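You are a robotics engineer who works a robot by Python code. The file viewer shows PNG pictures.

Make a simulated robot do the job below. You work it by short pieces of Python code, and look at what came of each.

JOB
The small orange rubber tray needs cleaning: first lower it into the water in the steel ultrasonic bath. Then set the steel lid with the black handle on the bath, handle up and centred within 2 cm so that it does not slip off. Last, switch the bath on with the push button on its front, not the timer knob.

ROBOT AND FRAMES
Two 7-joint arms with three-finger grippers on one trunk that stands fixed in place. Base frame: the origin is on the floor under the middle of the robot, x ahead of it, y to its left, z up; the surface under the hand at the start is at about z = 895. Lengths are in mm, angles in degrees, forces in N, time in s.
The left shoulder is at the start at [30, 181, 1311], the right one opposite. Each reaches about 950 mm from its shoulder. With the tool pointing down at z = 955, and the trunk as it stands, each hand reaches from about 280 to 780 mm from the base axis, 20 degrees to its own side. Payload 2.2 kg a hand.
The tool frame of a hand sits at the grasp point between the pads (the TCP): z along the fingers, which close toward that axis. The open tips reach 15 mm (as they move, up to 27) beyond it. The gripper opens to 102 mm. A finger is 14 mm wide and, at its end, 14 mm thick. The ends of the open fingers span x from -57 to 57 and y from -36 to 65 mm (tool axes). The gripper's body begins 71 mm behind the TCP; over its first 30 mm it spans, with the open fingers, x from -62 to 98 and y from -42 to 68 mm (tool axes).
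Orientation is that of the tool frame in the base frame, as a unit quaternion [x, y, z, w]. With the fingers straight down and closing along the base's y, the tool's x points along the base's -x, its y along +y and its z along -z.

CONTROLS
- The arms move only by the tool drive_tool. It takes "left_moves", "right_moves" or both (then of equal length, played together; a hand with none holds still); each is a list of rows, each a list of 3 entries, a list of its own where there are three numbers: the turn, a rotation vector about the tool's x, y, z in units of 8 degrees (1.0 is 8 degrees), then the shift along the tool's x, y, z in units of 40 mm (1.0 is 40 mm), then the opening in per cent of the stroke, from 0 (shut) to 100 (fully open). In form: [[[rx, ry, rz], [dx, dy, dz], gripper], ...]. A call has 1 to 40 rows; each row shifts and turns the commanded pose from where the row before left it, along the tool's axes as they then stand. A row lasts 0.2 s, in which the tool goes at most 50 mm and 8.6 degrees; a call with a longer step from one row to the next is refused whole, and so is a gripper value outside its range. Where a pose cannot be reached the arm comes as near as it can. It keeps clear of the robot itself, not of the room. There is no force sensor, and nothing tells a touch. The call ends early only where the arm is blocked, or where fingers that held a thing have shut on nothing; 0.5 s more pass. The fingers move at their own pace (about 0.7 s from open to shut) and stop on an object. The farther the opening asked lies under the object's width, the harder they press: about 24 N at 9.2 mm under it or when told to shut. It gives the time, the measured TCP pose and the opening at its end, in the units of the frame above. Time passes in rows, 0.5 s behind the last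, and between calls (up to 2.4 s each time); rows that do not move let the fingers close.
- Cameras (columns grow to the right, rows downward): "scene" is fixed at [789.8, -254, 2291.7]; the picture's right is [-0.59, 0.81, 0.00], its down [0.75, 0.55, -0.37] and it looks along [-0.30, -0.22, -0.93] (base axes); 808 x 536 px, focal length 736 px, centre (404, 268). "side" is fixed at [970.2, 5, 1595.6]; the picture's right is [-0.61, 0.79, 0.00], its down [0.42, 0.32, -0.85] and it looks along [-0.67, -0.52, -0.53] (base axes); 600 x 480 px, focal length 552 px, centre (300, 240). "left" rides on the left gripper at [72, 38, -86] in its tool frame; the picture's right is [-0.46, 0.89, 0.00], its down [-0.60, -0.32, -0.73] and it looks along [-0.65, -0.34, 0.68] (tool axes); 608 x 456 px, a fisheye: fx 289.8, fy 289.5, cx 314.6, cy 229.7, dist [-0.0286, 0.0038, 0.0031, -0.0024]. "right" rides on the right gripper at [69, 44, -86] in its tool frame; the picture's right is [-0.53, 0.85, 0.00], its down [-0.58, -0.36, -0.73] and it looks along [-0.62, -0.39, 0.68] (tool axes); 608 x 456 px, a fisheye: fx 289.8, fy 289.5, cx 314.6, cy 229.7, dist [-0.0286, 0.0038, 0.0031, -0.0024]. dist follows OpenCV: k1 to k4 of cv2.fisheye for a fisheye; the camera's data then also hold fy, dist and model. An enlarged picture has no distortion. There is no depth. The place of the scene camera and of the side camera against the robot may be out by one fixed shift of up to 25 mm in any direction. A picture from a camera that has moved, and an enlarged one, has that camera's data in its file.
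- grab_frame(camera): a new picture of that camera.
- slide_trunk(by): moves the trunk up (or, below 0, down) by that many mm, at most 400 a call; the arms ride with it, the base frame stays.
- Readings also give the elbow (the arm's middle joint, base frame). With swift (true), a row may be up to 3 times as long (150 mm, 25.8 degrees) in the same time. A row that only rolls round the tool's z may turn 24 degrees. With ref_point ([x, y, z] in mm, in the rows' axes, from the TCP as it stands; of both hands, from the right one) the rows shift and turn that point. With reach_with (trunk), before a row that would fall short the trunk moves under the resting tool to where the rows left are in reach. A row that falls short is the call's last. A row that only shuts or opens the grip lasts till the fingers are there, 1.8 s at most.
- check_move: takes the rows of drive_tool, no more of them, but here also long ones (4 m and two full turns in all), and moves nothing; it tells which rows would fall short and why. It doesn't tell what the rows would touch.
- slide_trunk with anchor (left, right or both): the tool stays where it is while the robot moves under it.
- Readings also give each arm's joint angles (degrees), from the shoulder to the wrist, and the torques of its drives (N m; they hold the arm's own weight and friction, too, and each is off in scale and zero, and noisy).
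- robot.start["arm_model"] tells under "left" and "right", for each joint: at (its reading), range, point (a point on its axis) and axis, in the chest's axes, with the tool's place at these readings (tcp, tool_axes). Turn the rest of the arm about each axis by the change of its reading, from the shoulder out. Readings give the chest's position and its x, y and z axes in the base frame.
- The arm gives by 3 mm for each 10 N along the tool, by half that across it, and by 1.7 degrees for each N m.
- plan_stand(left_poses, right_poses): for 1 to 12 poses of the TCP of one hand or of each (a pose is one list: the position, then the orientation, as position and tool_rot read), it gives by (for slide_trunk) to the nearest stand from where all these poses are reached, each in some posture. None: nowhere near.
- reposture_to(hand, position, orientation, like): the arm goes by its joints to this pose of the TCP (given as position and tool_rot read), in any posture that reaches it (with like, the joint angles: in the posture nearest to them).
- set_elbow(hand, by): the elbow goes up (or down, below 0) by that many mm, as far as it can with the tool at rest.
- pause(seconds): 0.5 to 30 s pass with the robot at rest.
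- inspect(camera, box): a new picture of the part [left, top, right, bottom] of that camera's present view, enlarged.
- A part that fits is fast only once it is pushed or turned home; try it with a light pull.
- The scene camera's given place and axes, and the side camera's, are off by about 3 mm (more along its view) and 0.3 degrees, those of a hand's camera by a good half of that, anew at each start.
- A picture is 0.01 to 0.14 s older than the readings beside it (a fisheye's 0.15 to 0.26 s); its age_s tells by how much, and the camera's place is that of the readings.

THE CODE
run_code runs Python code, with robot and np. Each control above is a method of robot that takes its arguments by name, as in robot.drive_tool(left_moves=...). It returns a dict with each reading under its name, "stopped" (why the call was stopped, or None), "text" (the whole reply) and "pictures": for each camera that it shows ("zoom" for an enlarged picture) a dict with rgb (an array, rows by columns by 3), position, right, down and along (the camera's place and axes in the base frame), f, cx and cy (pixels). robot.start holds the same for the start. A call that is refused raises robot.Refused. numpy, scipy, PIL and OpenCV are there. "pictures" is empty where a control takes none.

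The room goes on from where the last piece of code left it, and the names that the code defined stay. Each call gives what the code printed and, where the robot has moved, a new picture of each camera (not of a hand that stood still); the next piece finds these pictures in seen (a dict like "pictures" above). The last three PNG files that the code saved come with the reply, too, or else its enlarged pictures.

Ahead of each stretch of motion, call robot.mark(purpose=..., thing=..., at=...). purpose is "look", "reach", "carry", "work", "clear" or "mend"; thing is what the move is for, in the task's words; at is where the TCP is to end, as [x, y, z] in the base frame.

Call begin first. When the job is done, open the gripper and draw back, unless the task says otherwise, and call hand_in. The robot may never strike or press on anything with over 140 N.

Request:
begin()

```text
The code runs in /workdir/runs/start0.
clock: 0.0
left_position: [561.9, -110.8, 1295.0]
left_tool_rot: [0.001, 1.0, 0.001, -0.001]
left_opening: 100.2
left_joint angles: [-33.2, 53.7, -11.6, 74.3, -17.2, 75.4, 39.3]
left_joint torques: [-6.26, -19.77, -15.29, -8.25, -0.03, -0.07, -0.21]
left_elbow: [286.1, 100.9, 1578.1]
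right_position: [324.7, -503.3, 1376.4]
right_tool_rot: [-0.001, 1.0, 0.001, -0.001]
right_opening: 99.9
right_joint angles: [34.2, -12.7, 14.9, 90.6, -17.0, 76.1, -31.8]
right_joint torques: [-1.43, -13.06, -12.89, -7.9, 0.07, 0.05, -0.2]
right_elbow: [31.9, -311.8, 1657.3]
trunk travel left (down, up): [-395.0, 145.0]
chest position: [3.4, -1.9, 1309.3]
chest axes: [[1.0, 0.0002, -0.0026], [-0.0002, 1.0, 0.0019], [0.0026, -0.0019, 1.0]]
at 0 s; pictures: scene, right, left, side
```

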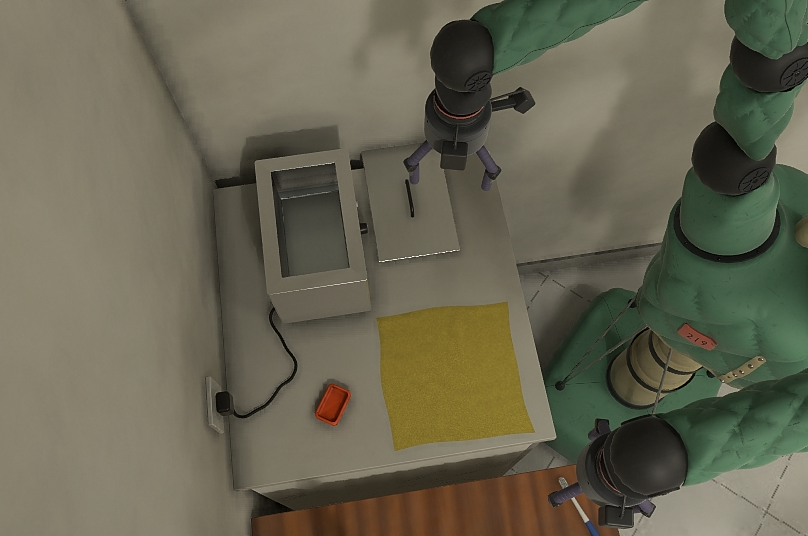

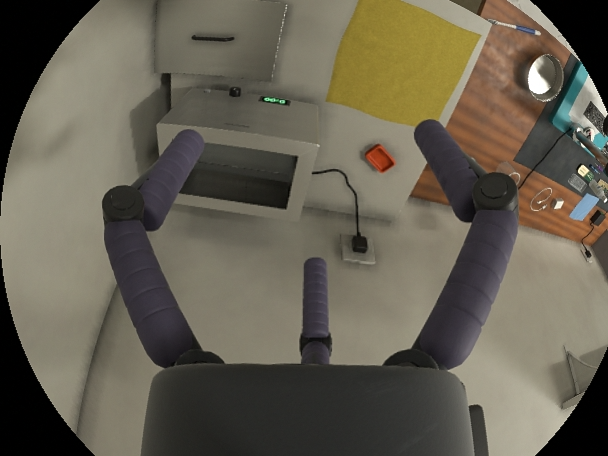

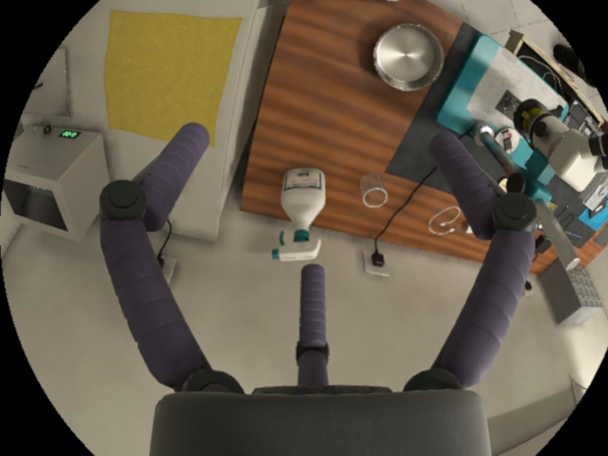

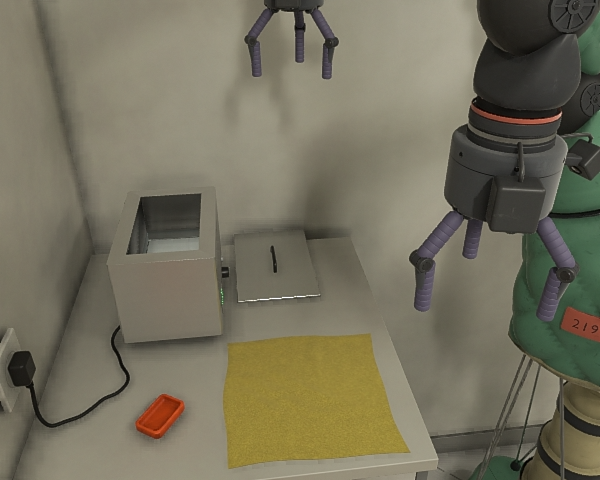

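```python
import numpy as np, cv2
from PIL import Image
print(robot.start.keys())
print(robot.start['text'])
print(robot.start['arm_model'])
for k,p in robot.start['pictures'].items():
    print(k,{a:b for a,b in p.items() if a!='rgb'})
z1=robot.inspect(camera='scene',box=[235,130,475,340])
z2=robot.inspect(camera='side',box=[90,170,340,360])
z3=robot.inspect(camera='right',box=[140,0,340,150])
for z in (z1,z2,z3):
    print(z['text']);
    print({a:(b if a!='rgb' else b.shape) for a,b in z['pictures']['zoom'].items()})
```

```text
dict_keys(['stopped', 'text', 'clock', 'left_position', 'left_tool_rot', 'left_opening', 'left_joint angles', 'left_joint torques', 'left_elbow', 'right_position', 'right_tool_rot', 'right_opening', 'right_joint angles', 'right_joint torques', 'right_elbow', 'trunk travel left (down, up)', 'chest position', 'chest axes', 'pictures', 'arm_model'])
clock: 0.0
left_position: [561.9, -110.8, 1295.0]
left_tool_rot: [0.001, 1.0, 0.001, -0.001]
left_opening: 100.2
left_joint angles: [-33.2, 53.7, -11.6, 74.3, -17.2, 75.4, 39.3]
left_joint torques: [-6.26, -19.77, -15.29, -8.25, -0.03, -0.07, -0.21]
left_elbow: [286.1, 100.9, 1578.1]
right_position: [324.7, -503.3, 1376.4]
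right_tool_rot: [-0.001, 1.0, 0.001, -0.001]
right_opening: 99.9
right_joint angles: [34.2, -12.7, 14.9, 90.6, -17.0, 76.1, -31.8]
right_joint torques: [-1.43, -13.06, -12.89, -7.9, 0.07, 0.05, -0.2]
right_elbow: [31.9, -311.8, 1657.3]
trunk travel left (down, up): [-395.0, 145.0]
chest position: [3.4, -1.9, 1309.3]
chest axes: [[1.0, 0.0002, -0.0026], [-0.0002, 1.0, 0.0019], [0.0026, -0.0019, 1.0]]
{'left': {'at': [-33.23, 53.73, -11.58, 74.34, -17.25, 75.36, 39.35], 'range': [[-129.0, 129.0], [-84.0, 118.0], [-26.0, 95.0], [2.0, 147.0], [-164.0, 164.0], [-115.0, 115.0], [-172.0, 172.0]], 'point': [[27.0, 125.9, -156.2], [26.6, 183.7, 1.1], [152.5, 144.2, 133.9], [280.8, 104.1, 269.6], [377.8, 39.2, 277.4], [553.9, -105.1, 219.2], [554.2, -105.3, 149.2]], 'axis': [[-0.0024, 0.3446, 0.9387], [0.5487, 0.7853, -0.2869], [0.5487, 0.7853, -0.2869], [0.5487, 0.7853, -0.2869], [-0.7494, 0.6141, 0.2477], [0.6339, 0.7734, 0.0004], [-0.0042, 0.0029, 1.0]], 'slides': [False, False, False, False, False, False, False], 'tcp': [554.9, -105.8, -9.3], 'tool_axes': [[-1.0, -0.0001, -0.0042], [-0.0001, 1.0, -0.0029], [0.0042, -0.0029, -1.0]]}, 'right': {'at': [34.23, -12.74, 14.94, 90.62, -16.96, 76.07, -31.75], 'range': [[-129.0, 129.0], [-84.0, 118.0], [-26.0, 95.0], [2.0, 147.0], [-164.0, 164.0], [-115.0, 115.0], [-172.0, 172.0]], 'point': [[27.0, -121.7, -155.7], [26.6, -178.8, 1.7], [-8.0, -219.3, 181.2], [29.0, -306.5, 347.1], [121.8, -377.0, 356.4], [316.0, -497.2, 300.9], [316.3, -497.3, 230.9]], 'axis': [[0.0024, 0.3412, -0.94], [0.5618, 0.7772, 0.2835], [0.5618, 0.7772, 0.2835], [0.5618, 0.7772, 0.2835], [0.8264, -0.5113, -0.2359], [0.5262, 0.8504, 0.0001], [0.0042, -0.0025, -1.0]], 'slides': [False, False, False, False, False, False, False], 'tcp': [317.0, -497.7, 72.4], 'tool_axes':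 [[-1.0, -0.0001, -0.0042], [-0.0001, 1.0, -0.0025], [0.0042, -0.0025, -1.0]]}}
scene {'position': array([ 789.8, -254. , 2291.7]), 'right': array([-0.5865,  0.8099,  0.    ]), 'down': array([ 0.7527,  0.5451, -0.3692]), 'along': array([-0.299 , -0.2165, -0.9294]), 'f': 736.3, 'cx': 404.0, 'cy': 268.0, 'age_s': 0.024}
right {'position': array([ 256.2, -459.4, 1463.3]), 'right': array([5.338e-01, 8.456e-01, 5.000e-04]), 'down': array([ 0.5776, -0.365 ,  0.7302]), 'along': array([ 0.6176, -0.3895, -0.6832]), 'f': 289.8, 'cx': 314.6, 'cy': 229.7, 'fy': 289.5, 'dist': array([-0.0286,  0.0038,  0.0031, -0.0024]), 'model': 'fisheye', 'age_s': 0.173}
left {'position': array([ 488.6,  -72.9, 1381.8]), 'right': array([0.4644, 0.8856, 0.0009]), 'down': array([ 0.6039, -0.3174,  0.7313]), 'along': array([ 0.6479, -0.3391, -0.6822]), 'f': 289.8, 'cx': 314.6, 'cy': 229.7, 'fy': 289.5, 'dist': array([-0.0286,  0.0038,  0.0031, -0.0024]), 'model': 'fisheye', 'age_s': 0.206}
side {'position': array([ 970.2,    5. , 1595.6]), 'right': array([-0.6095,  0.7928,  0.    ]), 'down': array([ 0.418 ,  0.3214, -0.8497]), 'along': array([-0.6736, -0.5179, -0.5273]), 'f': 552.1, 'cx': 300.0, 'cy': 240.0, 'age_s': 0.023}
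2.55 times; it has an f, cx and cy of its own
{'position': array([ 789.8, -254. , 2291.7]), 'right': array([-0.5865,  0.8099,  0.    ]), 'down': array([ 0.7527,  0.5451, -0.3692]), 'along': array([-0.299 , -0.2165, -0.9294]), 'f': 1879.4, 'cx': 529.1, 'cy': 352.2, 'age_s': 0.024, 'rgb': (536, 808, 3)}
2.40 times; it has an f, cx and cy of its own
{'position': array([ 970.2,    5. , 1595.6]), 'right': array([-0.6095,  0.7928,  0.    ]), 'down': array([ 0.418 ,  0.3214, -0.8497]), 'along': array([-0.6736, -0.5179, -0.5273]), 'f': 1325.2, 'cx': 504.0, 'cy': 180.0, 'age_s': 0.023, 'rgb': (480, 600, 3)}
1.90 times; it has an f, cx and cy of its own
{'position': array([ 256.2, -459.4, 1463.3]), 'right': array([5.338e-01, 8.456e-01, 5.000e-04]), 'down': array([ 0.5776, -0.365 ,  0.7302]), 'along': array([ 0.6176, -0.3895, -0.6832]), 'f': 550.2, 'cx': 544.0, 'cy': 740.2, 'age_s': 0.173, 'rgb': (608, 608, 3)}
at 0 s; pictures: 002_zoom.png, 003_zoom.png, 004_zoom.png
```

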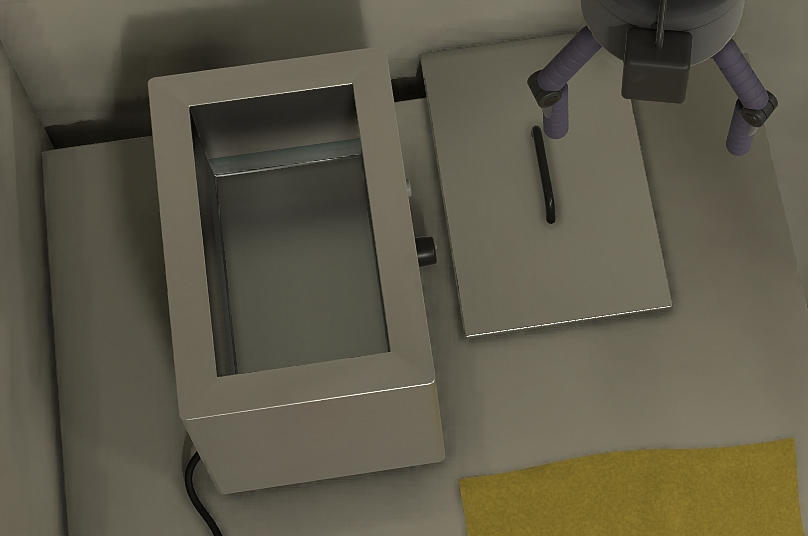

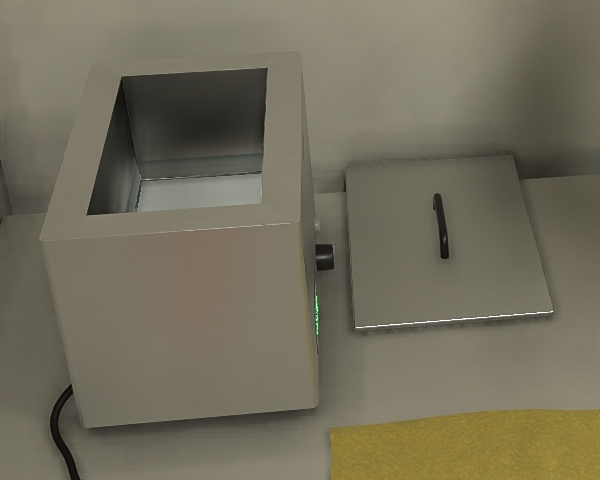

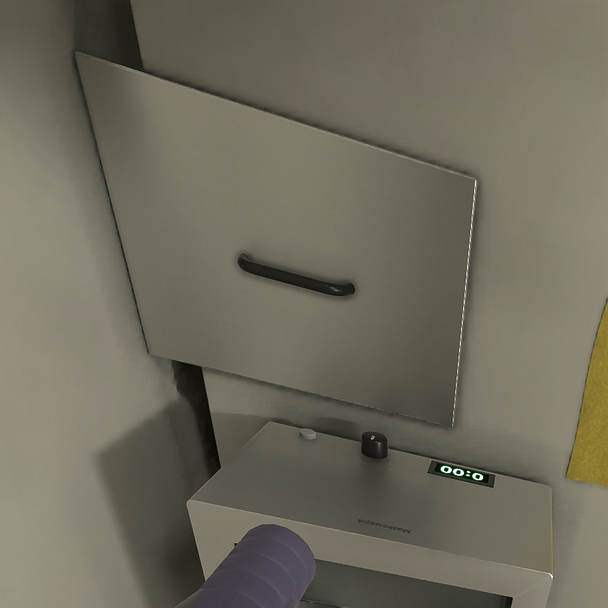

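```python
def ray(p,u,v):
    if p.get('model')=='fisheye':
        K=np.array([[p['f'],0,p['cx']],[0,p['fy'],p['cy']],[0,0,1]])
        xd=(u-p['cx'])/p['f'];yd=(v-p['cy'])/p['fy'];td=np.hypot(xd,yd);t=td
        k=p['dist']
        for _ in range(30):
            t=td/(1+k[0]*t**2+k[1]*t**4+k[2]*t**6+k[3]*t**8)
        s=np.sin(t)/max(td,1e-9)
        d=xd*s*p['right']+yd*s*p['down']+np.cos(t)*p['along']
    else:
        d=(u-p['cx'])/p['f']*p['right']+(v-p['cy'])/p['f']*p['down']+p['along']
    return np.array(p['position'],float),d/np.linalg.norm(d)
def proj(p,X):
    d=np.array(X,float)-p['position'];x,y,z=d@p['right'],d@p['down'],d@p['along']
    if p.get('model')=='fisheye':
        r=np.hypot(x,y);t=np.arctan2(r,z);k=p['dist'];td=t*(1+k[0]*t**2+k[1]*t**4+k[2]*t**6+k[3]*t**8)
        return np.array([p['cx']+p['f']*td*x/r,p['cy']+p['fy']*td*y/r])
    return np.array([p['cx']+p['f']*x/z,p['cy']+p['f']*y/z])
def onz(p,u,v,z):
    o,d=ray(p,u,v);return o+d*(z-o[2])/d[2]
def tri(*obs):
    A=np.zeros((3,3));b=np.zeros(3);rs=[ray(*o) for o in obs]
    for o,d in rs:
        M=np.eye(3)-np.outer(d,d);A+=M;b+=M@o
    X=np.linalg.solve(A,b)
    return X.round(1),[round(float(np.linalg.norm(np.cross(X-o,d))),1) for o,d in rs]
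np.set_printoptions(suppress=True,precision=2,linewidth=150)
Z1,Z2,Z3=[z['pictures']['zoom'] for z in (z1,z2,z3)]
def zoom(cam,box):
    return robot.inspect(camera=cam,box=box)['pictures']['zoom']
Z4=zoom('scene',[292,374,376,434])
Z5=zoom('side',[120,380,205,450])
Z6=zoom('right',[345,125,415,190])
```

```text
at 0 s; pictures: 005_zoom.png, 006_zoom.png, 007_zoom.png
```

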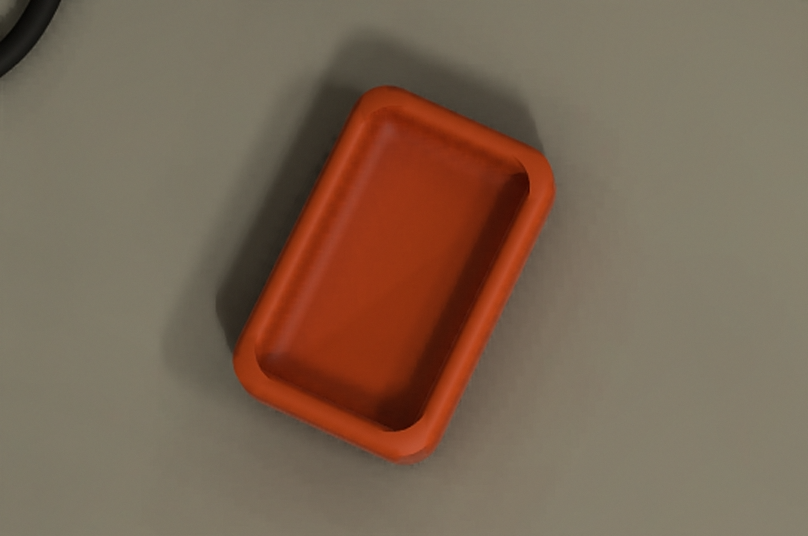

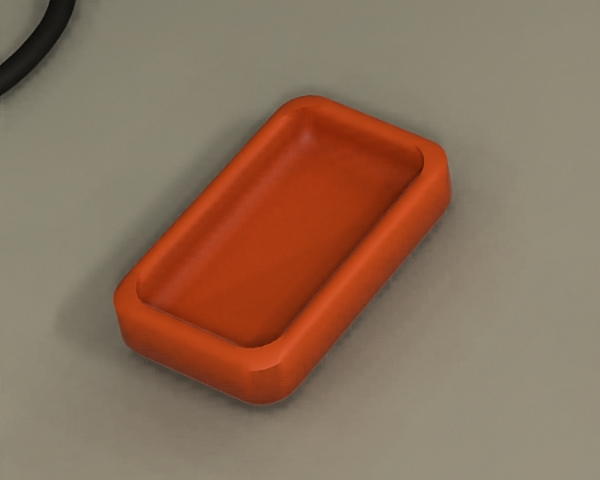

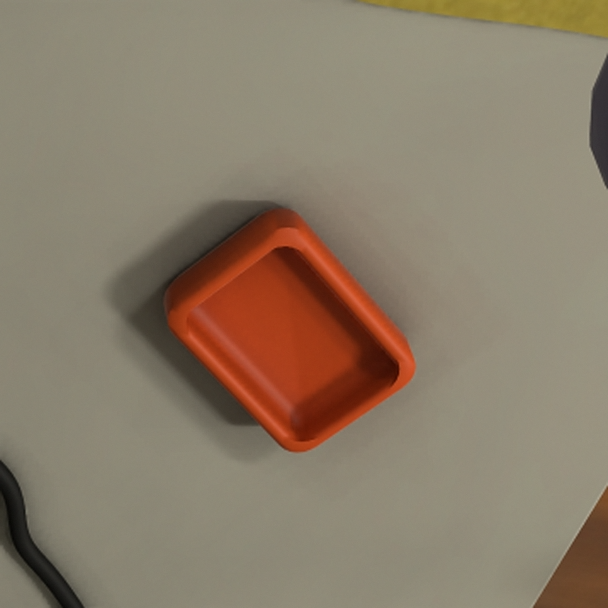

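```python
Z7=zoom('right',[150,70,330,230])
Z8=zoom('left',[0,100,130,250])
Z9=zoom('right',[185,70,300,125])
```

```text
at 0 s; pictures: 008_zoom.png, 009_zoom.png, 010_zoom.png
```

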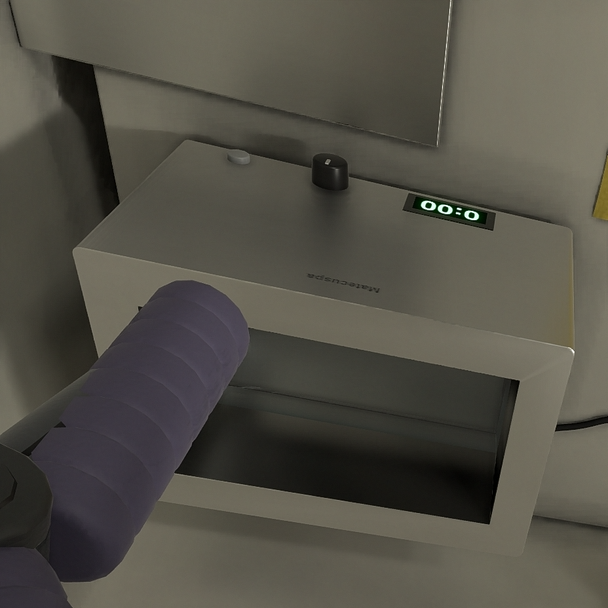

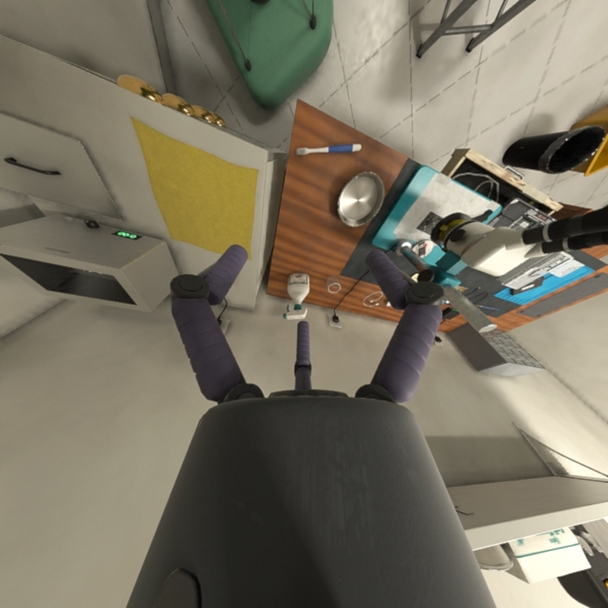

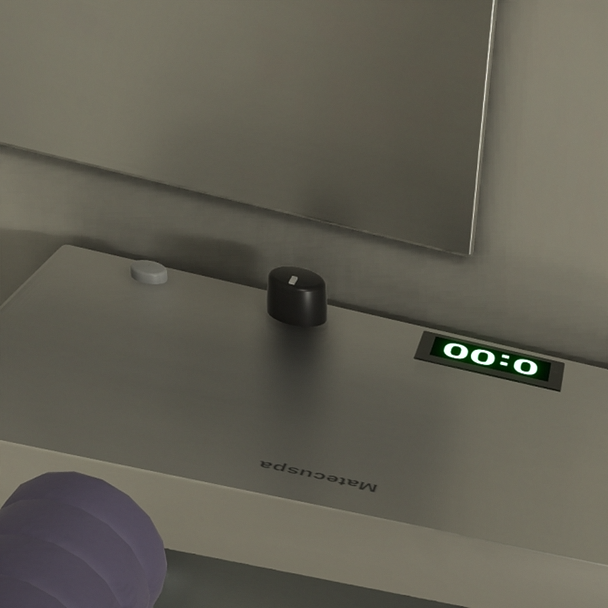

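```python
pts={
'b_bf':[(Z1,149,79),(Z2,92,63)],
'b_ff':[(Z1,386,47),(Z2,301,51),(Z7,73,248)],
'b_fn':[(Z1,435,381),(Z2,300,222),(Z7,574,349)],
'b_bn':[(Z1,182,420),(Z2,40,239),(Z7,524,556)],
'i_bf':[(Z1,190,106),(Z2,122,76)],
'i_ff':[(Z1,353,84),(Z2,268,68),(Z7,138,306)],
'i_fn':[(Z1,390,352),(Z2,262,204),(Z7,520,380)],
'i_bn':[(Z1,217,377),(Z2,87,215),(Z7,490,524)],
'l_bf':[(Z1,420,55),(Z2,346,165),(Z3,149,353)],
'l_ff':[(Z2,513,154),(Z3,76,52)],
'l_fn':[(Z1,671,306),(Z2,553,312),(Z3,476,180)],
'l_bn':[(Z1,467,336),(Z2,356,328),(Z3,453,426)],
'bot_fn':[(Z1,444,460),(Z2,318,407),(Z7,573,228)],
'bot_bn':[(Z1,223,494),(Z2,84,428)],
'water_bf':[(Z1,210,160),(Z2,138,162)],
'floor_bf':[(Z1,216,176),(Z2,141,179)],
}
for k,o in pts.items():
    print(k,tri(*o[:2]),tri(*o) if len(o)>2 else '')
from scipy.optimize import least_squares
def sh(p,s):
    q=dict(p)
    if p['position'][0]>780 and p['position'][2]>1590: q['position']=p['position']+s
    return q
def res(s):
    r=[]
    for k,o in pts.items():
        if len(o)<3: continue
        oo=[(sh(p,s),u,v) for p,u,v in o]
        A=np.zeros((3,3));b=np.zeros(3);rs=[ray(*x) for x in oo]
        for o_,d in rs:
            M=np.eye(3)-np.outer(d,d);A+=M;b+=M@o_
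        X=np.linalg.solve(A,b)
        for o_,d in rs:r+=list(np.cross(X-o_,d))
    return r
f=least_squares(res,np.zeros(3));print(f.x,np.std(f.fun))
SH=f.x
for k,o in pts.items():
    print(k,tri(*[(sh(p,SH),u,v) for p,u,v in o]))
```

```text
b_bf (array([ 389.8, -883.1, 1089.8]), [2.8, 2.8]) 
b_ff (array([ 267.2, -758.7, 1090.5]), [3.0, 3.0]) (array([ 264.8, -758.7, 1086.5]), [4.7, 3.3, 4.9])
b_fn (array([ 455.6, -571.7, 1089.8]), [3.1, 3.1]) (array([ 450.5, -574.6, 1082. ]), [5.4, 3.8, 4.0])
b_bn (array([ 579. , -693.3, 1091.7]), [3.1, 3.1]) (array([ 574.8, -696.4, 1081.6]), [5.5, 5.9, 7.1])
i_bf (array([ 389.3, -844.7, 1089.4]), [2.8, 2.8]) 
i_ff (array([ 305.3, -759.7, 1089.3]), [3.1, 3.1]) (array([ 302.2, -760.4, 1084.2]), [5.0, 3.7, 5.2])
i_fn (array([ 456.3, -609.2, 1090. ]), [3.7, 3.7]) (array([ 451.1, -612.3, 1081.8]), [6.0, 4.3, 4.5])
i_bn (array([ 540.5, -694.1, 1090.6]), [3.4, 3.4]) (array([ 535.9, -697.7, 1080.9]), [5.7, 5.5, 6.1])
l_bf (array([ 181.7, -802.6,  919. ]), [3.9, 3.9]) (array([ 178.9, -802.7,  915.2]), [5.7, 3.1, 4.4])
l_ff (array([  66.7, -679.4,  922.8]), [0.8, 0.8]) 
l_fn (array([ 247.2, -503.5,  917.2]), [3.4, 3.4]) (array([ 243.4, -505.8,  912.5]), [4.2, 3.5, 1.5])
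l_bn (array([ 362.4, -620.1,  916.1]), [3.2, 3.2]) (array([ 358.6, -622.2,  910.5]), [4.7, 2.8, 2.6])
bot_fn (array([ 456.9, -571.2,  923. ]), [3.7, 3.7]) (array([ 451.9, -574. ,  914.5]), [5.8, 3.6, 3.6])
bot_bn (array([ 577.7, -692.3,  922.1]), [2.6, 2.6]) 
water_bf (array([ 389.2, -842.9, 1006.8]), [2.8, 2.8]) 
floor_bf (array([ 393.4, -836.2,  994.2]), [2.6, 2.6]) 
[ -4.52  -3.11 -17.42] 1.5892092676914047
b_bf (array([ 385.3, -886.2, 1072.4]), [2.8, 2.8])
b_ff (array([ 263.4, -761.6, 1074. ]), [2.7, 3.3, 0.8])
b_fn (array([ 451.3, -574.7, 1072.6]), [3.1, 3.2, 0.1])
b_bn (array([ 574.8, -695.3, 1074.4]), [3.6, 2.8, 1.6])
i_bf (array([ 384.8, -847.8, 1072. ]), [2.8, 2.8])
i_ff (array([ 301.3, -762.6, 1072.5]), [2.9, 3.4, 0.5])
i_fn (array([ 451.7, -612.4, 1072.5]), [3.7, 3.7, 0.1])
i_bn (array([ 536.1, -696.9, 1073.1]), [3.6, 3.3, 0.6])
l_bf (array([ 175.9, -806.8,  900.3]), [4.1, 3.8, 0.7])
l_ff (array([  59.1, -686.4,  902.8]), [2.1, 2.1])
l_fn (array([ 241.9, -507.3,  898.7]), [3.3, 3.6, 0.5])
l_bn (array([ 358.2, -623.4,  899.1]), [3.0, 3.5, 0.6])
bot_fn (array([ 452.2, -574.2,  905.3]), [3.9, 3.5, 0.5])
bot_bn (array([ 573.2, -695.4,  904.7]), [2.6, 2.6])
water_bf (array([ 384.7, -846. ,  989.4]), [2.8, 2.8])
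floor_bf (array([ 388.9, -839.3,  976.8]), [2.6, 2.6])
at 0 s; pictures: none, as the robot has not moved
```

```python
Z10=zoom('scene',[262,155,352,215])
Z11=zoom('side',[120,185,215,265])
Z12=zoom('right',[235,145,310,215])
```

```text
at 0 s; pictures: 011_zoom.png, 012_zoom.png, 013_zoom.png
```

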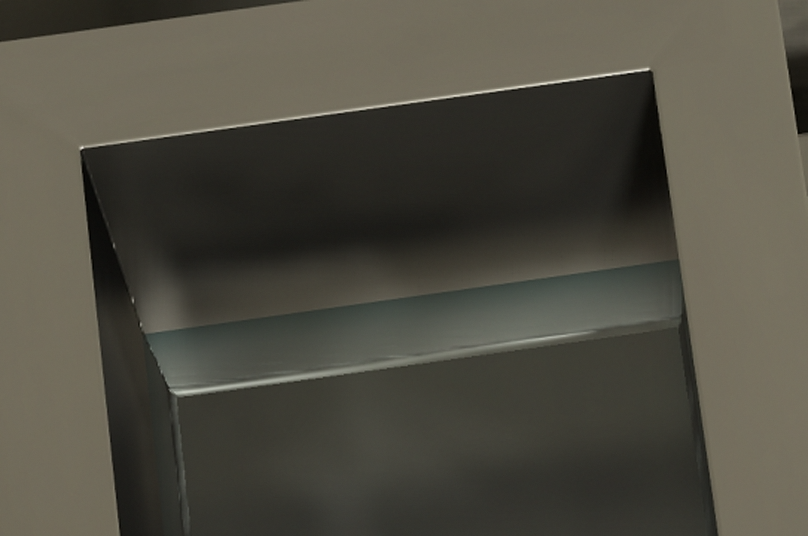

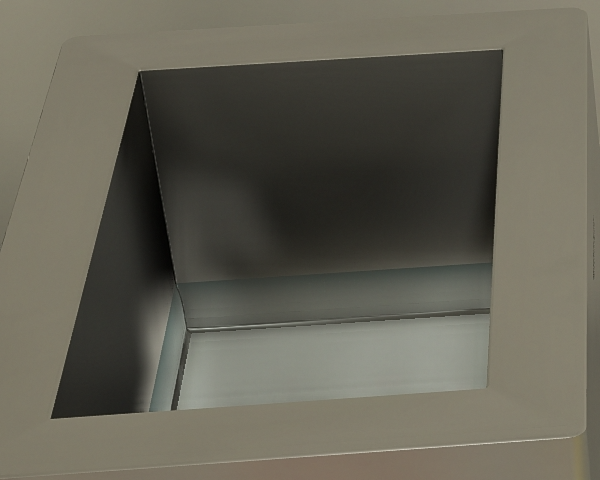

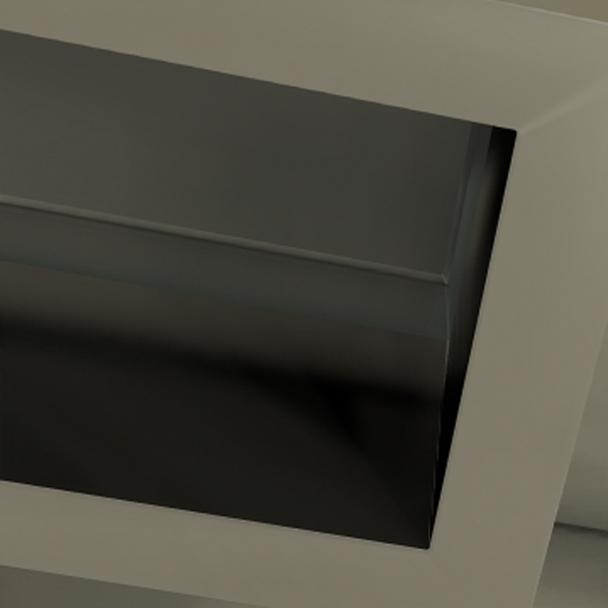

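```python
Z13=zoom('scene',[345,165,445,240])
Z14=zoom('side',[210,225,300,295])
Z15=zoom('right',[180,15,250,65])
```

```text
at 0 s; pictures: 014_zoom.png, 015_zoom.png, 016_zoom.png
```

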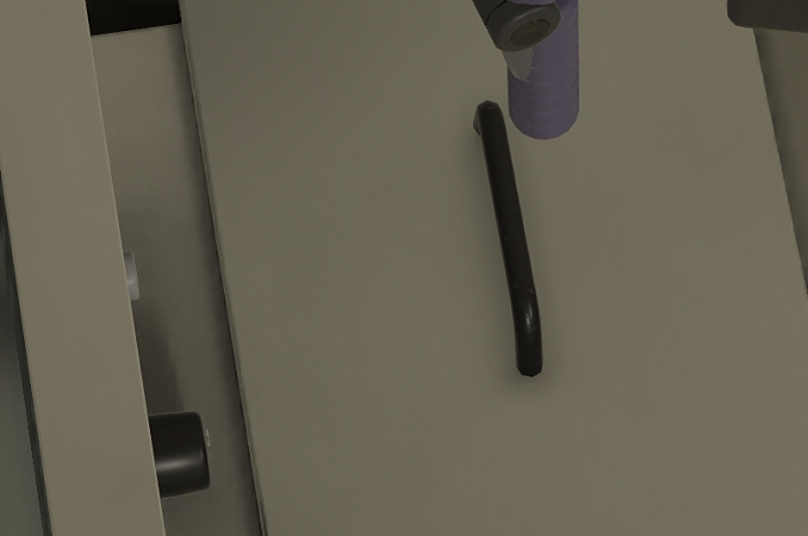

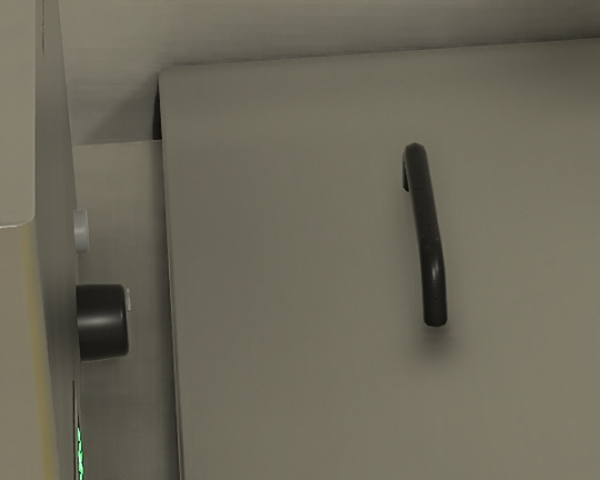

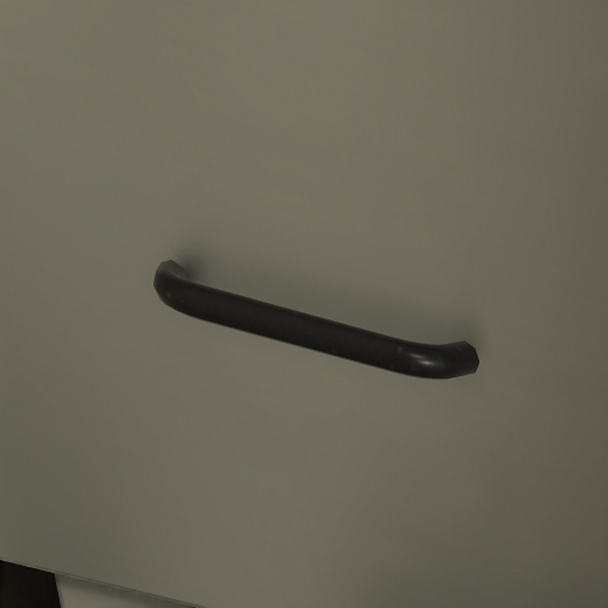

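```python
Z16=zoom('side',[390,80,600,335])
Z17=zoom('scene',[385,10,555,205])
Z18=zoom('side',[225,0,355,100])
```

```text
at 0 s; pictures: 017_zoom.png, 018_zoom.png, 019_zoom.png
```

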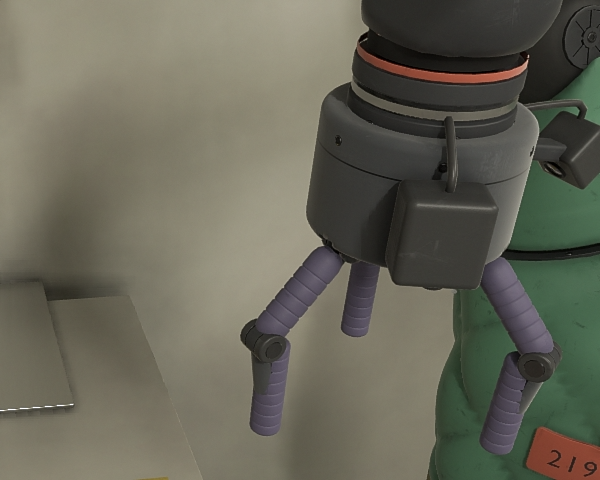

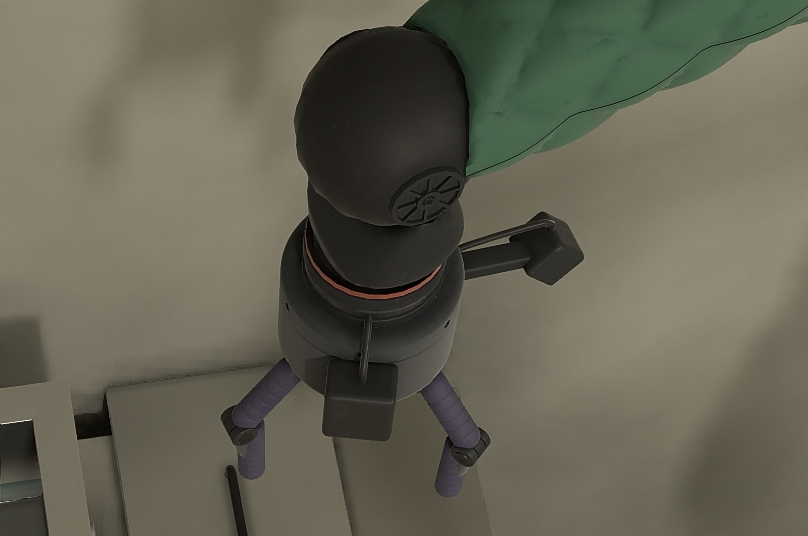

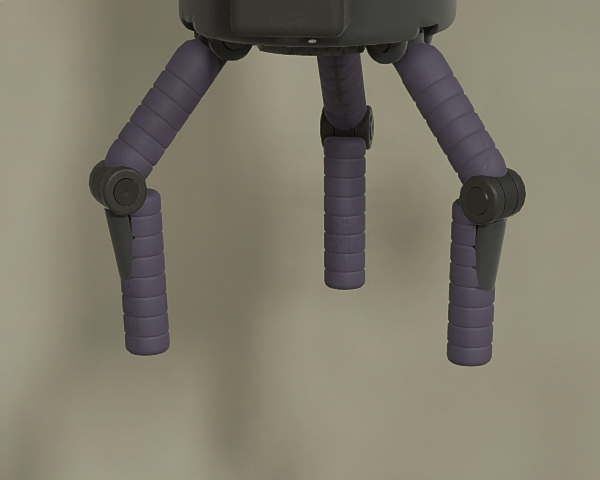

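```python
from scipy.spatial.transform import Rotation as Rot
def camname(p):
    P=p['position']
    if abs(P[2]-2291.7)<1: return 'scene'
    if abs(P[0]-970.2)<1 and abs(P[2]-1595.6)<1: return 'side'
    if abs(P[0]-488.6)<3 and abs(P[1]+72.9)<3: return 'left'
    return 'right'
def corr(p,x):
    n=camname(p);q=dict(p)
    if n=='left': return q
    i={'scene':3,'side':9,'right':15}[n]
    B=np.array([p['right'],p['down'],p['along']]).T
    q['position']=p['position']+B@x[i:i+3]+(x[:3] if n!='right' else 0)
    B2=B@Rot.from_rotvec(np.radians(x[i+3:i+6])).as_matrix()
    q['right'],q['down'],q['along']=B2.T
    return q
P2={k:v for k,v in pts.items() if k not in('water_bf','floor_bf')}
P2['i_bf']=[(Z10,81,148),(Z11,140,70)]
P2['i_ff']=[(Z10,651,69),(Z11,504,49),(Z7,138,306)]
P2['i_fn']=[(Z1,390,352),(Z11,488,388),(Z12,517,131)]
P2['i_bn']=[(Z1,217,377),(Z11,51,419),(Z12,430,549)]
P2['l_bn']=[(Z1,467,336),(Z2,356,328),(Z9,471,254)]
known=[((324.7,-445.3,1361.4),[(Z18,470,360),(Z17,449,484)]),((274.5,-532.3,1361.4),[(Z18,345,285)]),((374.9,-532.3,1361.4),[(Z18,148,350),(Z17,252,467)]),
((561.9,-52.8,1280),[(Z16,497,446)]),((511.7,-139.8,1280),[(Z16,355,330)]),((612.1,-139.8,1280),[(Z16,265,428)])]
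def tri0(rs):
    A=np.zeros((3,3));b=np.zeros(3)
    for o_,d in rs:
        M=np.eye(3)-np.outer(d,d);A+=M;b+=M@o_
    return np.linalg.solve(A,b)
def res(x):
    r=[]
    for k,o in P2.items():
        rs=[ray(corr(p,x),u,v) for p,u,v in o];X=tri0(rs)
        for o_,d in rs:r+=list(np.cross(X-o_,d)/(0.5 if k[0]=='i' else 1.0))
    for X,o in known:
        for p,u,v in o:
            o_,d=ray(corr(p,x),u,v);r+=list(np.cross(np.array(X)-o_,d)/1.5)
    r+=list(x/np.array([15]*3+[3,3,5,.3,.3,.3]*2+[1.7,1.7,2.5,.2,.2,.2]))
    return r
f=least_squares(res,np.zeros(21));CX=f.x;print(CX,np.std(f.fun))
U=np.array([1,1,0])/2**.5;W=np.array([-1,1,0])/2**.5
def uw(X): return np.array([X@U,X@W,X[2]])
def T(*o):
    X,e=tri(*[(corr(p,CX),u,v) for p,u,v in o]);return X,uw(X),e
def OZ(p,u,v,z): return onz(corr(p,CX),u,v,z)
for k,o in P2.items(): print(k,*T(*o))
print('water',*T((Z10,147,334),(Z11,177,283)))
print('floor',*T((Z10,177,397),(Z11,191,333)))
print('floor edge',*T((Z10,171,390),(Z11,187,328)))
print('button',*T((Z13,137,276),(Z14,88,231),(Z9,149,268)))
print('knob',*T((Z13,207,450),(Z14,127,320),(Z9,296,279)))
print('handle near foot',*T((Z13,529,366),(Z14,435,320),(Z15,463,358)))
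print('handle far foot',*T((Z13,486,126),(Z14,413,185),(Z15,171,275)))
print('tray corners')
for o in [((Z4,379,109),(Z5,303,107),(Z6,189,320)),((Z4,526,172),(Z5,421,154),(Z6,286,246)),((Z4,411,427),(Z5,262,346),(Z6,398,374)),((Z4,258,365),(Z5,137,293),(Z6,303,440))]:
    print(*T(*o))
print('cloth corner',*T((Z1,460,479),(Z2,330,429),(Z3,567,479)))
```

```text
[ -0.19  -0.06 -17.1    0.75  -0.35  -0.53   0.15   0.13  -0.08  -0.76   0.96   0.93   0.1   -0.08  -0.     1.14  -0.01  -1.65  -0.07   0.06   0.09] 0.28948414736238137
b_bf [ 387.  -884.9 1072.8] [-352.07 -899.37 1072.8 ] [0.5, 0.5]
b_ff [ 263.9 -760.9 1073.5] [-351.43 -724.64 1073.5 ] [0.4, 0.3, 0.5]
b_fn [ 452.5 -573.2 1072.2] [ -85.35 -725.28 1072.2 ] [0.1, 0.2, 0.2]
b_bn [ 576.5 -693.8 1074.2] [ -82.94 -898.24 1074.2 ] [0.6, 0.5, 1.1]
i_bf [ 386.5 -846.8 1072.2] [-325.48 -872.07 1072.2 ] [0.1, 0.1]
i_ff [ 302.  -762.4 1072.1] [-325.55 -752.64 1072.1 ] [0.1, 0.1, 0.1]
i_fn [ 453.1 -611.3 1072.6] [-111.86 -752.64 1072.6 ] [0.5, 0.4, 0.3]
i_bn [ 537.8 -695.9 1072.4] [-111.79 -872.36 1072.4 ] [0.1, 0.1, 0.1]
l_bf [ 176.3 -805.9  900. ] [-445.19 -694.52  900.  ] [0.7, 0.4, 0.5]
l_ff [  60.1 -686.8  901.6] [-443.14 -528.14  901.6 ] [0.1, 0.1]
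l_fn [ 242.3 -505.8  898.3] [-186.32 -528.99  898.3 ] [0.2, 0.2, 0.2]
l_bn [ 358.9 -622.   898.5] [-186.04 -693.6   898.5 ] [0.5, 0.3, 0.4]
bot_fn [ 453.3 -572.5  905. ] [ -84.29 -725.35  905.  ] [0.5, 0.1, 0.4]
bot_bn [ 574.7 -693.4  904.7] [ -83.93 -896.68  904.7 ] [0.8, 0.8]
water [ 386.4 -846.   990. ] [-324.99 -871.44  990.  ] [0.4, 0.4]
floor [ 389.8 -837.8  974.4] [-316.78 -868.04  974.4 ] [0.4, 0.4]
floor edge [ 389.8 -839.4  975.9] [-317.92 -869.18  975.9 ] [0.6, 0.6]
button [ 288.7 -730.   920. ] [-312.05 -720.33  920.  ] [0.5, 0.3, 0.6]
knob [ 323.  -679.2  925.9] [-251.87 -708.66  925.9 ] [1.0, 0.4, 1.1]
handle near foot [ 237.  -628.1  899.4] [-276.55 -611.72  899.4 ] [0.7, 0.2, 0.6]
handle far foot [ 180.7 -684.1  899.7] [-355.96 -611.51  899.7 ] [0.7, 0.7, 0.5]
tray corners
[ 618.  -541.3  910.4] [  54.24 -819.75  910.4 ] [0.3, 0.2, 0.1]
[ 610.7 -508.5  910.7] [  72.27 -791.39  910.7 ] [0.1, 0.4, 0.3]
[ 667.2 -496.   910.4] [ 121.06 -822.51  910.4 ] [1.0, 0.4, 0.8]
[ 675.  -529.1  909.9] [ 103.17 -851.43  909.9 ] [0.3, 0.1, 0.3]
cloth corner [ 457.8 -556.2  896.4] [ -69.58 -717.01  896.4 ] [1.4, 0.9, 1.3]
at 0 s; pictures: none, as the robot has not moved
```

```python
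def refr(p,u,v,zw=990,n=1.33):
    o,d=ray(p,u,v);o=o+d*(zw-o[2])/d[2];h=d[:2]/n
    return o,np.array([h[0],h[1],-np.sqrt(1-h@h)])
for n in (1.0,1.33,1.45):
  for nm,o in (('floor',[(Z10,177,397),(Z11,191,333)]),('edge',[(Z10,171,390),(Z11,187,328)])):
    rs=[refr(corr(p,CX),u,v,n=n) for p,u,v in o];X=tri0(rs);print(n,nm,uw(X),[ (o_+d*((-325.3+(2 if nm=='floor' else 0))-o_@U)/(d@U))[2].round(1) for o_,d in rs])
  o_,d=refr(corr(Z12,CX),447,284,n=n);print('  right',uw(o_+d*(-872.2-o_@W)/(d@W)))
o_,d=ray(corr(Z12,CX),448,340);print('water right',uw(o_+d*(-872.2-o_@W)/(d@W)))
# tray outline
def omask(p):
    a=p['rgb'].astype(float);return ((a[...,0]>1.7*a[...,1])&(a[...,0]>50)).astype(np.uint8)
e1=np.array([np.cos(np.radians(12.2)),np.sin(np.radians(12.2)),0]);e2=np.array([-e1[1],e1[0],0]);c0=np.array([642.7,-518.7,0])
for p in (Z4,Z5,Z6):
    c=max(cv2.findContours(omask(p),cv2.RETR_EXTERNAL,cv2.CHAIN_APPROX_NONE)[0],key=len)[:,0]
    for z in (896,909):
        Q=np.array([OZ(p,u,v,z) for u,v in c])-c0
        print(camname(p),z,(Q@e1).min().round(1),(Q@e1).max().round(1),(Q@e2).min().round(1),(Q@e2).max().round(1))
# handle bar
for p,u,v in ((Z15,300,326),(Z15,200,300),(Z15,380,349),(Z15,300,310),(Z15,300,346),(Z14,425,210),(Z13,512,220)):
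    o_,d=ray(corr(p,CX),u,v);print(camname(p),uw(o_+d*(-611.6-o_@W)/(d@W)))
S0=robot.start['pictures']
print('wall/floor',uw(OZ(S0['scene'],560,266,0)),uw(OZ(S0['scene'],650,253,0)),uw(OZ(S0['side'],470,451,0)))
print('table far edge',uw(OZ(Z14,120,143,895)),uw(OZ(Z13,130,30,895)),'front',uw(OZ(S0['scene'],555,438,895)),'back',uw(OZ(S0['scene'],233,488,895)))
def Rz(phi): return Rot.from_euler('z',phi,degrees=True)*Rot.from_quat([0,1,0,0])
def P(u,w,z): return u*U+w*W+np.array([0,0,z])
Rb=Rot.from_rotvec(-U*np.radians(45))*Rz(-15);print(Rb.as_matrix())
poses=[list(np.array([645,-518,924.]))+list(Rz(42.2).as_quat()),list(P(-200,-812,1140))+list(Rz(75).as_quat()),list(P(-200,-812,992))+list(Rz(75).as_quat()),
list(P(-316,-608,928))+list(Rz(-15).as_quat()),list(P(-300,-608,1140))+list(Rz(-15).as_quat()),list(P(-219,-809,1105))+list(Rz(-15).as_quat()),list(P(-312,-695,928))+list(Rb.as_quat())]
poses=[[float(a) for a in p] for p in poses]
print(robot.plan_stand(right_poses=poses)['text'])
for p in poses: print(robot.plan_stand(right_poses=[p])['text'])
```

```text
1.0 floor [-316.83 -868.05  974.43] [np.float64(962.5), np.float64(970.5)]
1.0 edge [-317.96 -869.18  975.88] [np.float64(962.4), np.float64(971.4)]
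  right [-113.91 -872.2   966.04]
1.33 floor [-323.11 -869.22  951.42] [np.float64(951.1), np.float64(951.1)]
1.33 edge [-323.71 -870.25  954.91] [np.float64(951.0), np.float64(952.9)]
  right [-113.91 -872.2   954.54]
1.45 floor [-324.32 -869.44  943.92] [np.float64(947.1), np.float64(945.2)]
1.45 edge [-324.81 -870.46  948.08] [np.float64(946.9), np.float64(947.3)]
  right [-113.91 -872.2   950.58]
water right [-112.2  -872.2   990.51]
scene 896 -37.3 34.6 -25.7 22.6
scene 909 -35.0 36.1 -23.3 24.5
side 896 -43.7 33.9 -32.1 21.8
side 909 -34.6 41.5 -23.0 29.8
right 896 -33.9 44.2 -27.4 21.9
right 909 -41.5 34.8 -23.5 24.7
right [-316.99 -611.6   916.36]
right [-342.72 -611.6   917.7 ]
right [-295.28 -611.6   917.81]
right [-322.63 -611.6   897.43]
right [-310.38 -611.6   938.6 ]
side [-310.26 -611.6   919.59]
scene [-306.77 -611.6   932.19]
wall/floor [-445.43  -72.99    0.  ] [-443.99  236.83    0.  ] [-431.95   36.27    0.  ]
table far edge [-403.5  -710.15  895.  ] [-406.33 -710.53  895.  ] front [ 211.77 -424.15  895.  ] back [  207.18 -1018.26   895.  ]
[[-0.79  0.36  0.5 ]
 [ 0.08  0.86 -0.5 ]
 [-0.61 -0.35 -0.71]]
by: None
by: None
by: 0.0
by: 0.0
by: 0.0
by: 0.0
by: 0.0
by: 0.0
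at 0 s; pictures: scene, side
```

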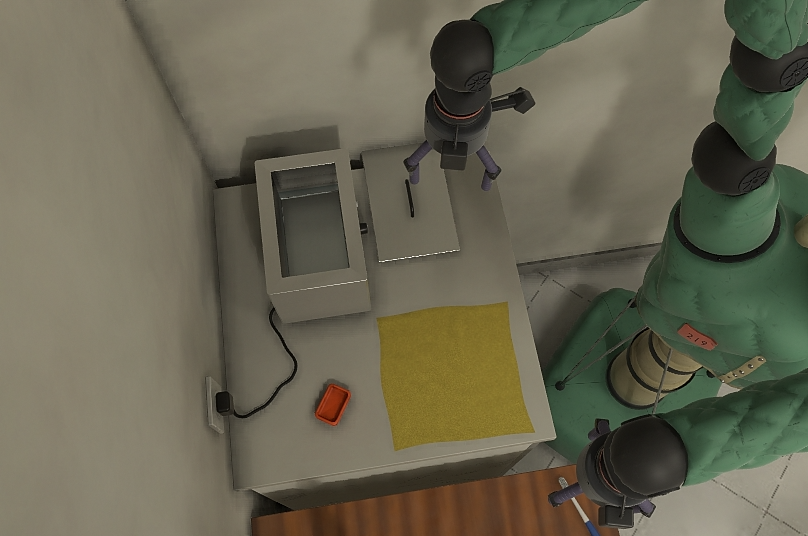

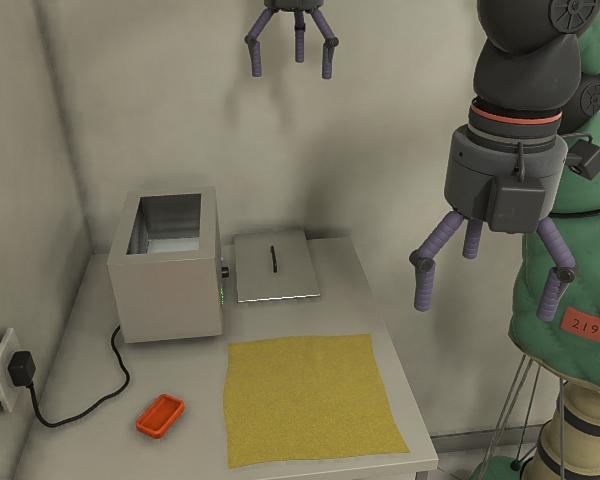

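```python
from scipy.spatial.transform import Slerp
cmdP=np.array(robot.start['right_position'],float);cmdR=Rot.from_quat(robot.start['right_tool_rot'])
def to_rows(traj,p0,R0):
    rows=[]
    for p,R,g in traj:
        rows.append([[float(a) for a in np.degrees((R0.inv()*R).as_rotvec())/8],[float(a) for a in R0.inv().apply(p-p0)/40],float(g)]);p0,R0=p,R
    return rows
def line(p0,R0,p1,R1,g,n):
    s=Slerp([0,1],Rot.concatenate([R0,R1]))
    return [(p0+(p1-p0)*t,s(t),g) for t in np.linspace(0,1,n+1)[1:]]
for lean in (0,4,8,12):
    R=Rot.from_rotvec(-e2*np.radians(lean))*Rz(42.2)
    tip=np.array([650,-517,898.]);p=tip-R.apply([0,0,26])
    r=robot.check_move(right_moves=to_rows(line(cmdP,cmdR,p,R,80,16),cmdP,cmdR));print(lean,R.apply([0,0,1]),p,r['text'])
    print(robot.plan_stand(right_poses=[[float(a) for a in list(p)+list(R.as_quat())]])['text'])
AM=robot.start['arm_model']['right']
def fk(q,chest=None,full=False):
    Rm=Rot.identity();t=np.zeros(3);J=[]
    for i in range(7):
        pt=np.array(AM['point'][i]);ax=np.array(AM['axis'][i]);J.append(Rm.apply(pt)+t)
        Ri=Rot.from_rotvec(ax/np.linalg.norm(ax)*np.radians(q[i]-AM['at'][i]))
        t=t+Rm.apply(pt-Ri.apply(pt));Rm=Rm*Ri
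    C=np.array(robot.start['chest axes']).T;c=np.array(robot.start['chest position'] if chest is None else chest)
    p=C@(Rm.apply(AM['tcp'])+t)+c;R=Rot.from_matrix(C@Rm.as_matrix()@np.array(AM['tool_axes']).T)
    return (p,R,[C@j+c for j in J]) if full else (p,R)
pp=np.array(AM['point']);print(np.linalg.norm(np.diff(pp,axis=0),axis=1))
best=max((np.linalg.norm(fk([0,0,a,b,0,0,0],full=True)[2][5]-fk([0]*7,full=True)[2][1]),a,b) for a in range(-26,30,4) for b in range(2,40,4));print(best)
```

```text
0 [ 0.  0. -1.] [ 650. -517.  924.] every row is in reach
by: None
4 [ 0.07  0.01 -1.  ] [ 648.23 -517.38  923.94] every row is in reach
by: None
8 [ 0.14  0.03 -0.99] [ 646.46 -517.76  923.75] every row is in reach
by: -100.0
12 [ 0.2   0.04 -0.98] [ 644.72 -518.14  923.43] every row is in reach
by: -100.0
[167.44 187.24 191.04 116.91 235.04  70.  ]
(np.float64(725.8827814465504), -10, 18)
at 0 s; pictures: scene, side
```

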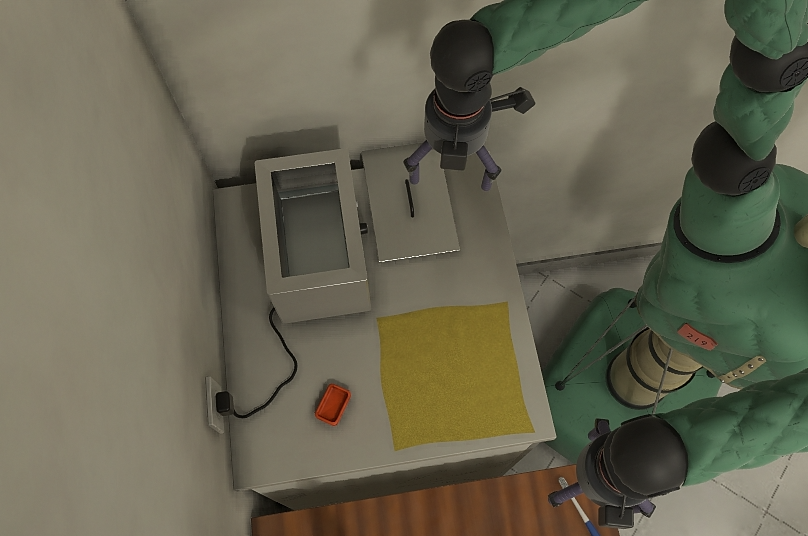

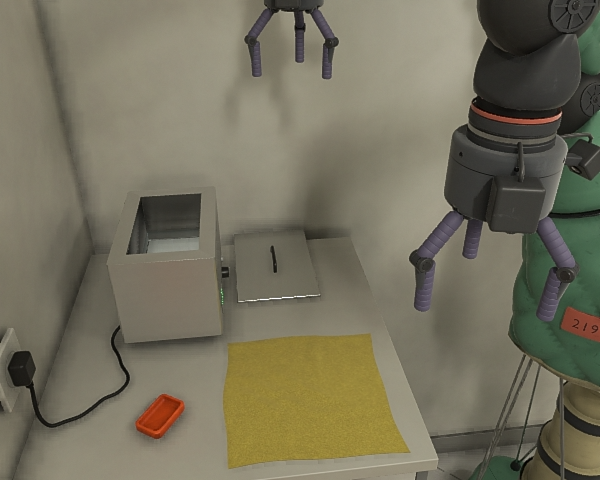

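```python
def smooth(pts_,rad=60):
    pts_=[np.array(p,float) for p in pts_];out=[pts_[0]]
    for i in range(1,len(pts_)-1):
        a,b,c=pts_[i-1:i+2];r=rad[i-1] if hasattr(rad,'__len__') else rad
        la,lc=np.linalg.norm(a-b),np.linalg.norm(c-b)
        A=b+(a-b)/la*min(r,la*(1 if i==1 else .5));C=b+(c-b)/lc*min(r,lc*(1 if i==len(pts_)-2 else .5))
        out+=[(1-t)**2*A+2*t*(1-t)*b+t*t*C for t in np.linspace(0,1,25)]
    out.append(pts_[-1]);out=np.array(out)
    s=np.r_[0,np.cumsum(np.linalg.norm(np.diff(out,axis=0),axis=1)+1e-9)]
    return out,s
def trap(t,a=.25,b=.3):
    t=np.clip(t,0,1);tt=np.linspace(0,1,401);v=np.minimum(1,np.minimum(tt/a,(1-tt)/b));c=np.r_[0,np.cumsum((v[1:]+v[:-1])/2)]
    return float(np.interp(t,tt,c/c[-1]))
def plan(way,R1,g,n,rad=60,rwin=(0,1),a=.25,b=.3,p0=None,R0=None):
    p0=cmdP if p0 is None else p0;R0=cmdR if R0 is None else R0
    out,s=smooth([p0]+list(way),rad);sl=Slerp([0,1],Rot.concatenate([R0,R1]));tr=[]
    for i in range(1,n+1):
        t=i/n;d=trap(t,a,b)*s[-1]
        p=np.array([np.interp(d,s,out[:,k]) for k in range(3)])
        tr.append((p,sl(trap((t-rwin[0])/(rwin[1]-rwin[0]),.15,.15)),g(t) if callable(g) else g))
    return tr
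def show(tr):
    rows=to_rows(tr,cmdP,cmdR)
    print('max step',max(np.linalg.norm(r[1])*40 for r in rows).round(1),'max turn',max(np.linalg.norm(r[0])*8 for r in rows).round(1))
    t=robot.check_move(right_moves=rows)['text'];print(t);return 'every row is in reach' in t
def go(tr):
    global cmdP,cmdR,last
    last=robot.drive_tool(right_moves=to_rows(tr,cmdP,cmdR));cmdP,cmdR=tr[-1][0],tr[-1][1]
    rep(last);return last
def rep(r):
    m=np.array(r['right_position']);Rm=Rot.from_quat(r['right_tool_rot'])
    print('stopped',r['stopped'],'| pos',m,'uw',uw(m),'err',m-cmdP,'roterr',np.degrees((Rm*cmdR.inv()).as_rotvec()),'open',r['right_opening'])
    print(' q',r['right_joint angles'],'tau',r['right_joint torques'],'elbow',r['right_elbow'],'chest',r['chest position'],'t',r['clock'])
G1=np.array([642.6,-519.3,923.])-7.2*e1
pre=G1+[0,0,62]
tr=plan([G1+[0,0,130],pre],Rz(-17.8),lambda t:100 if t<.3 else 80,17,rad=70,rwin=(0,.85))
if show(tr):
    robot.mark(purpose='reach',thing='small orange rubber tray',at=[float(a) for a in G1])
    go(tr)
```

```text
max step 41.4 max turn 1.5
every row is in reach
stopped None | pos [ 634.9 -520.2  987.5] uw [  81.11 -816.78  987.5 ] err [-0.66  0.62  2.5 ] roterr [-0.34  0.05 -0.03] open 79.5
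 q [29.9, 61.0, 11.3, 37.2, -20.1, 61.1, -3.9] tau [-7.95, -30.03, -16.79, -6.95, 0.02, -0.05, -0.14] elbow [337.8, -386.0, 1353.5] chest [6.1, -2.0, 1308.9] t 4.7
at 5 s; pictures: scene, right, side
```

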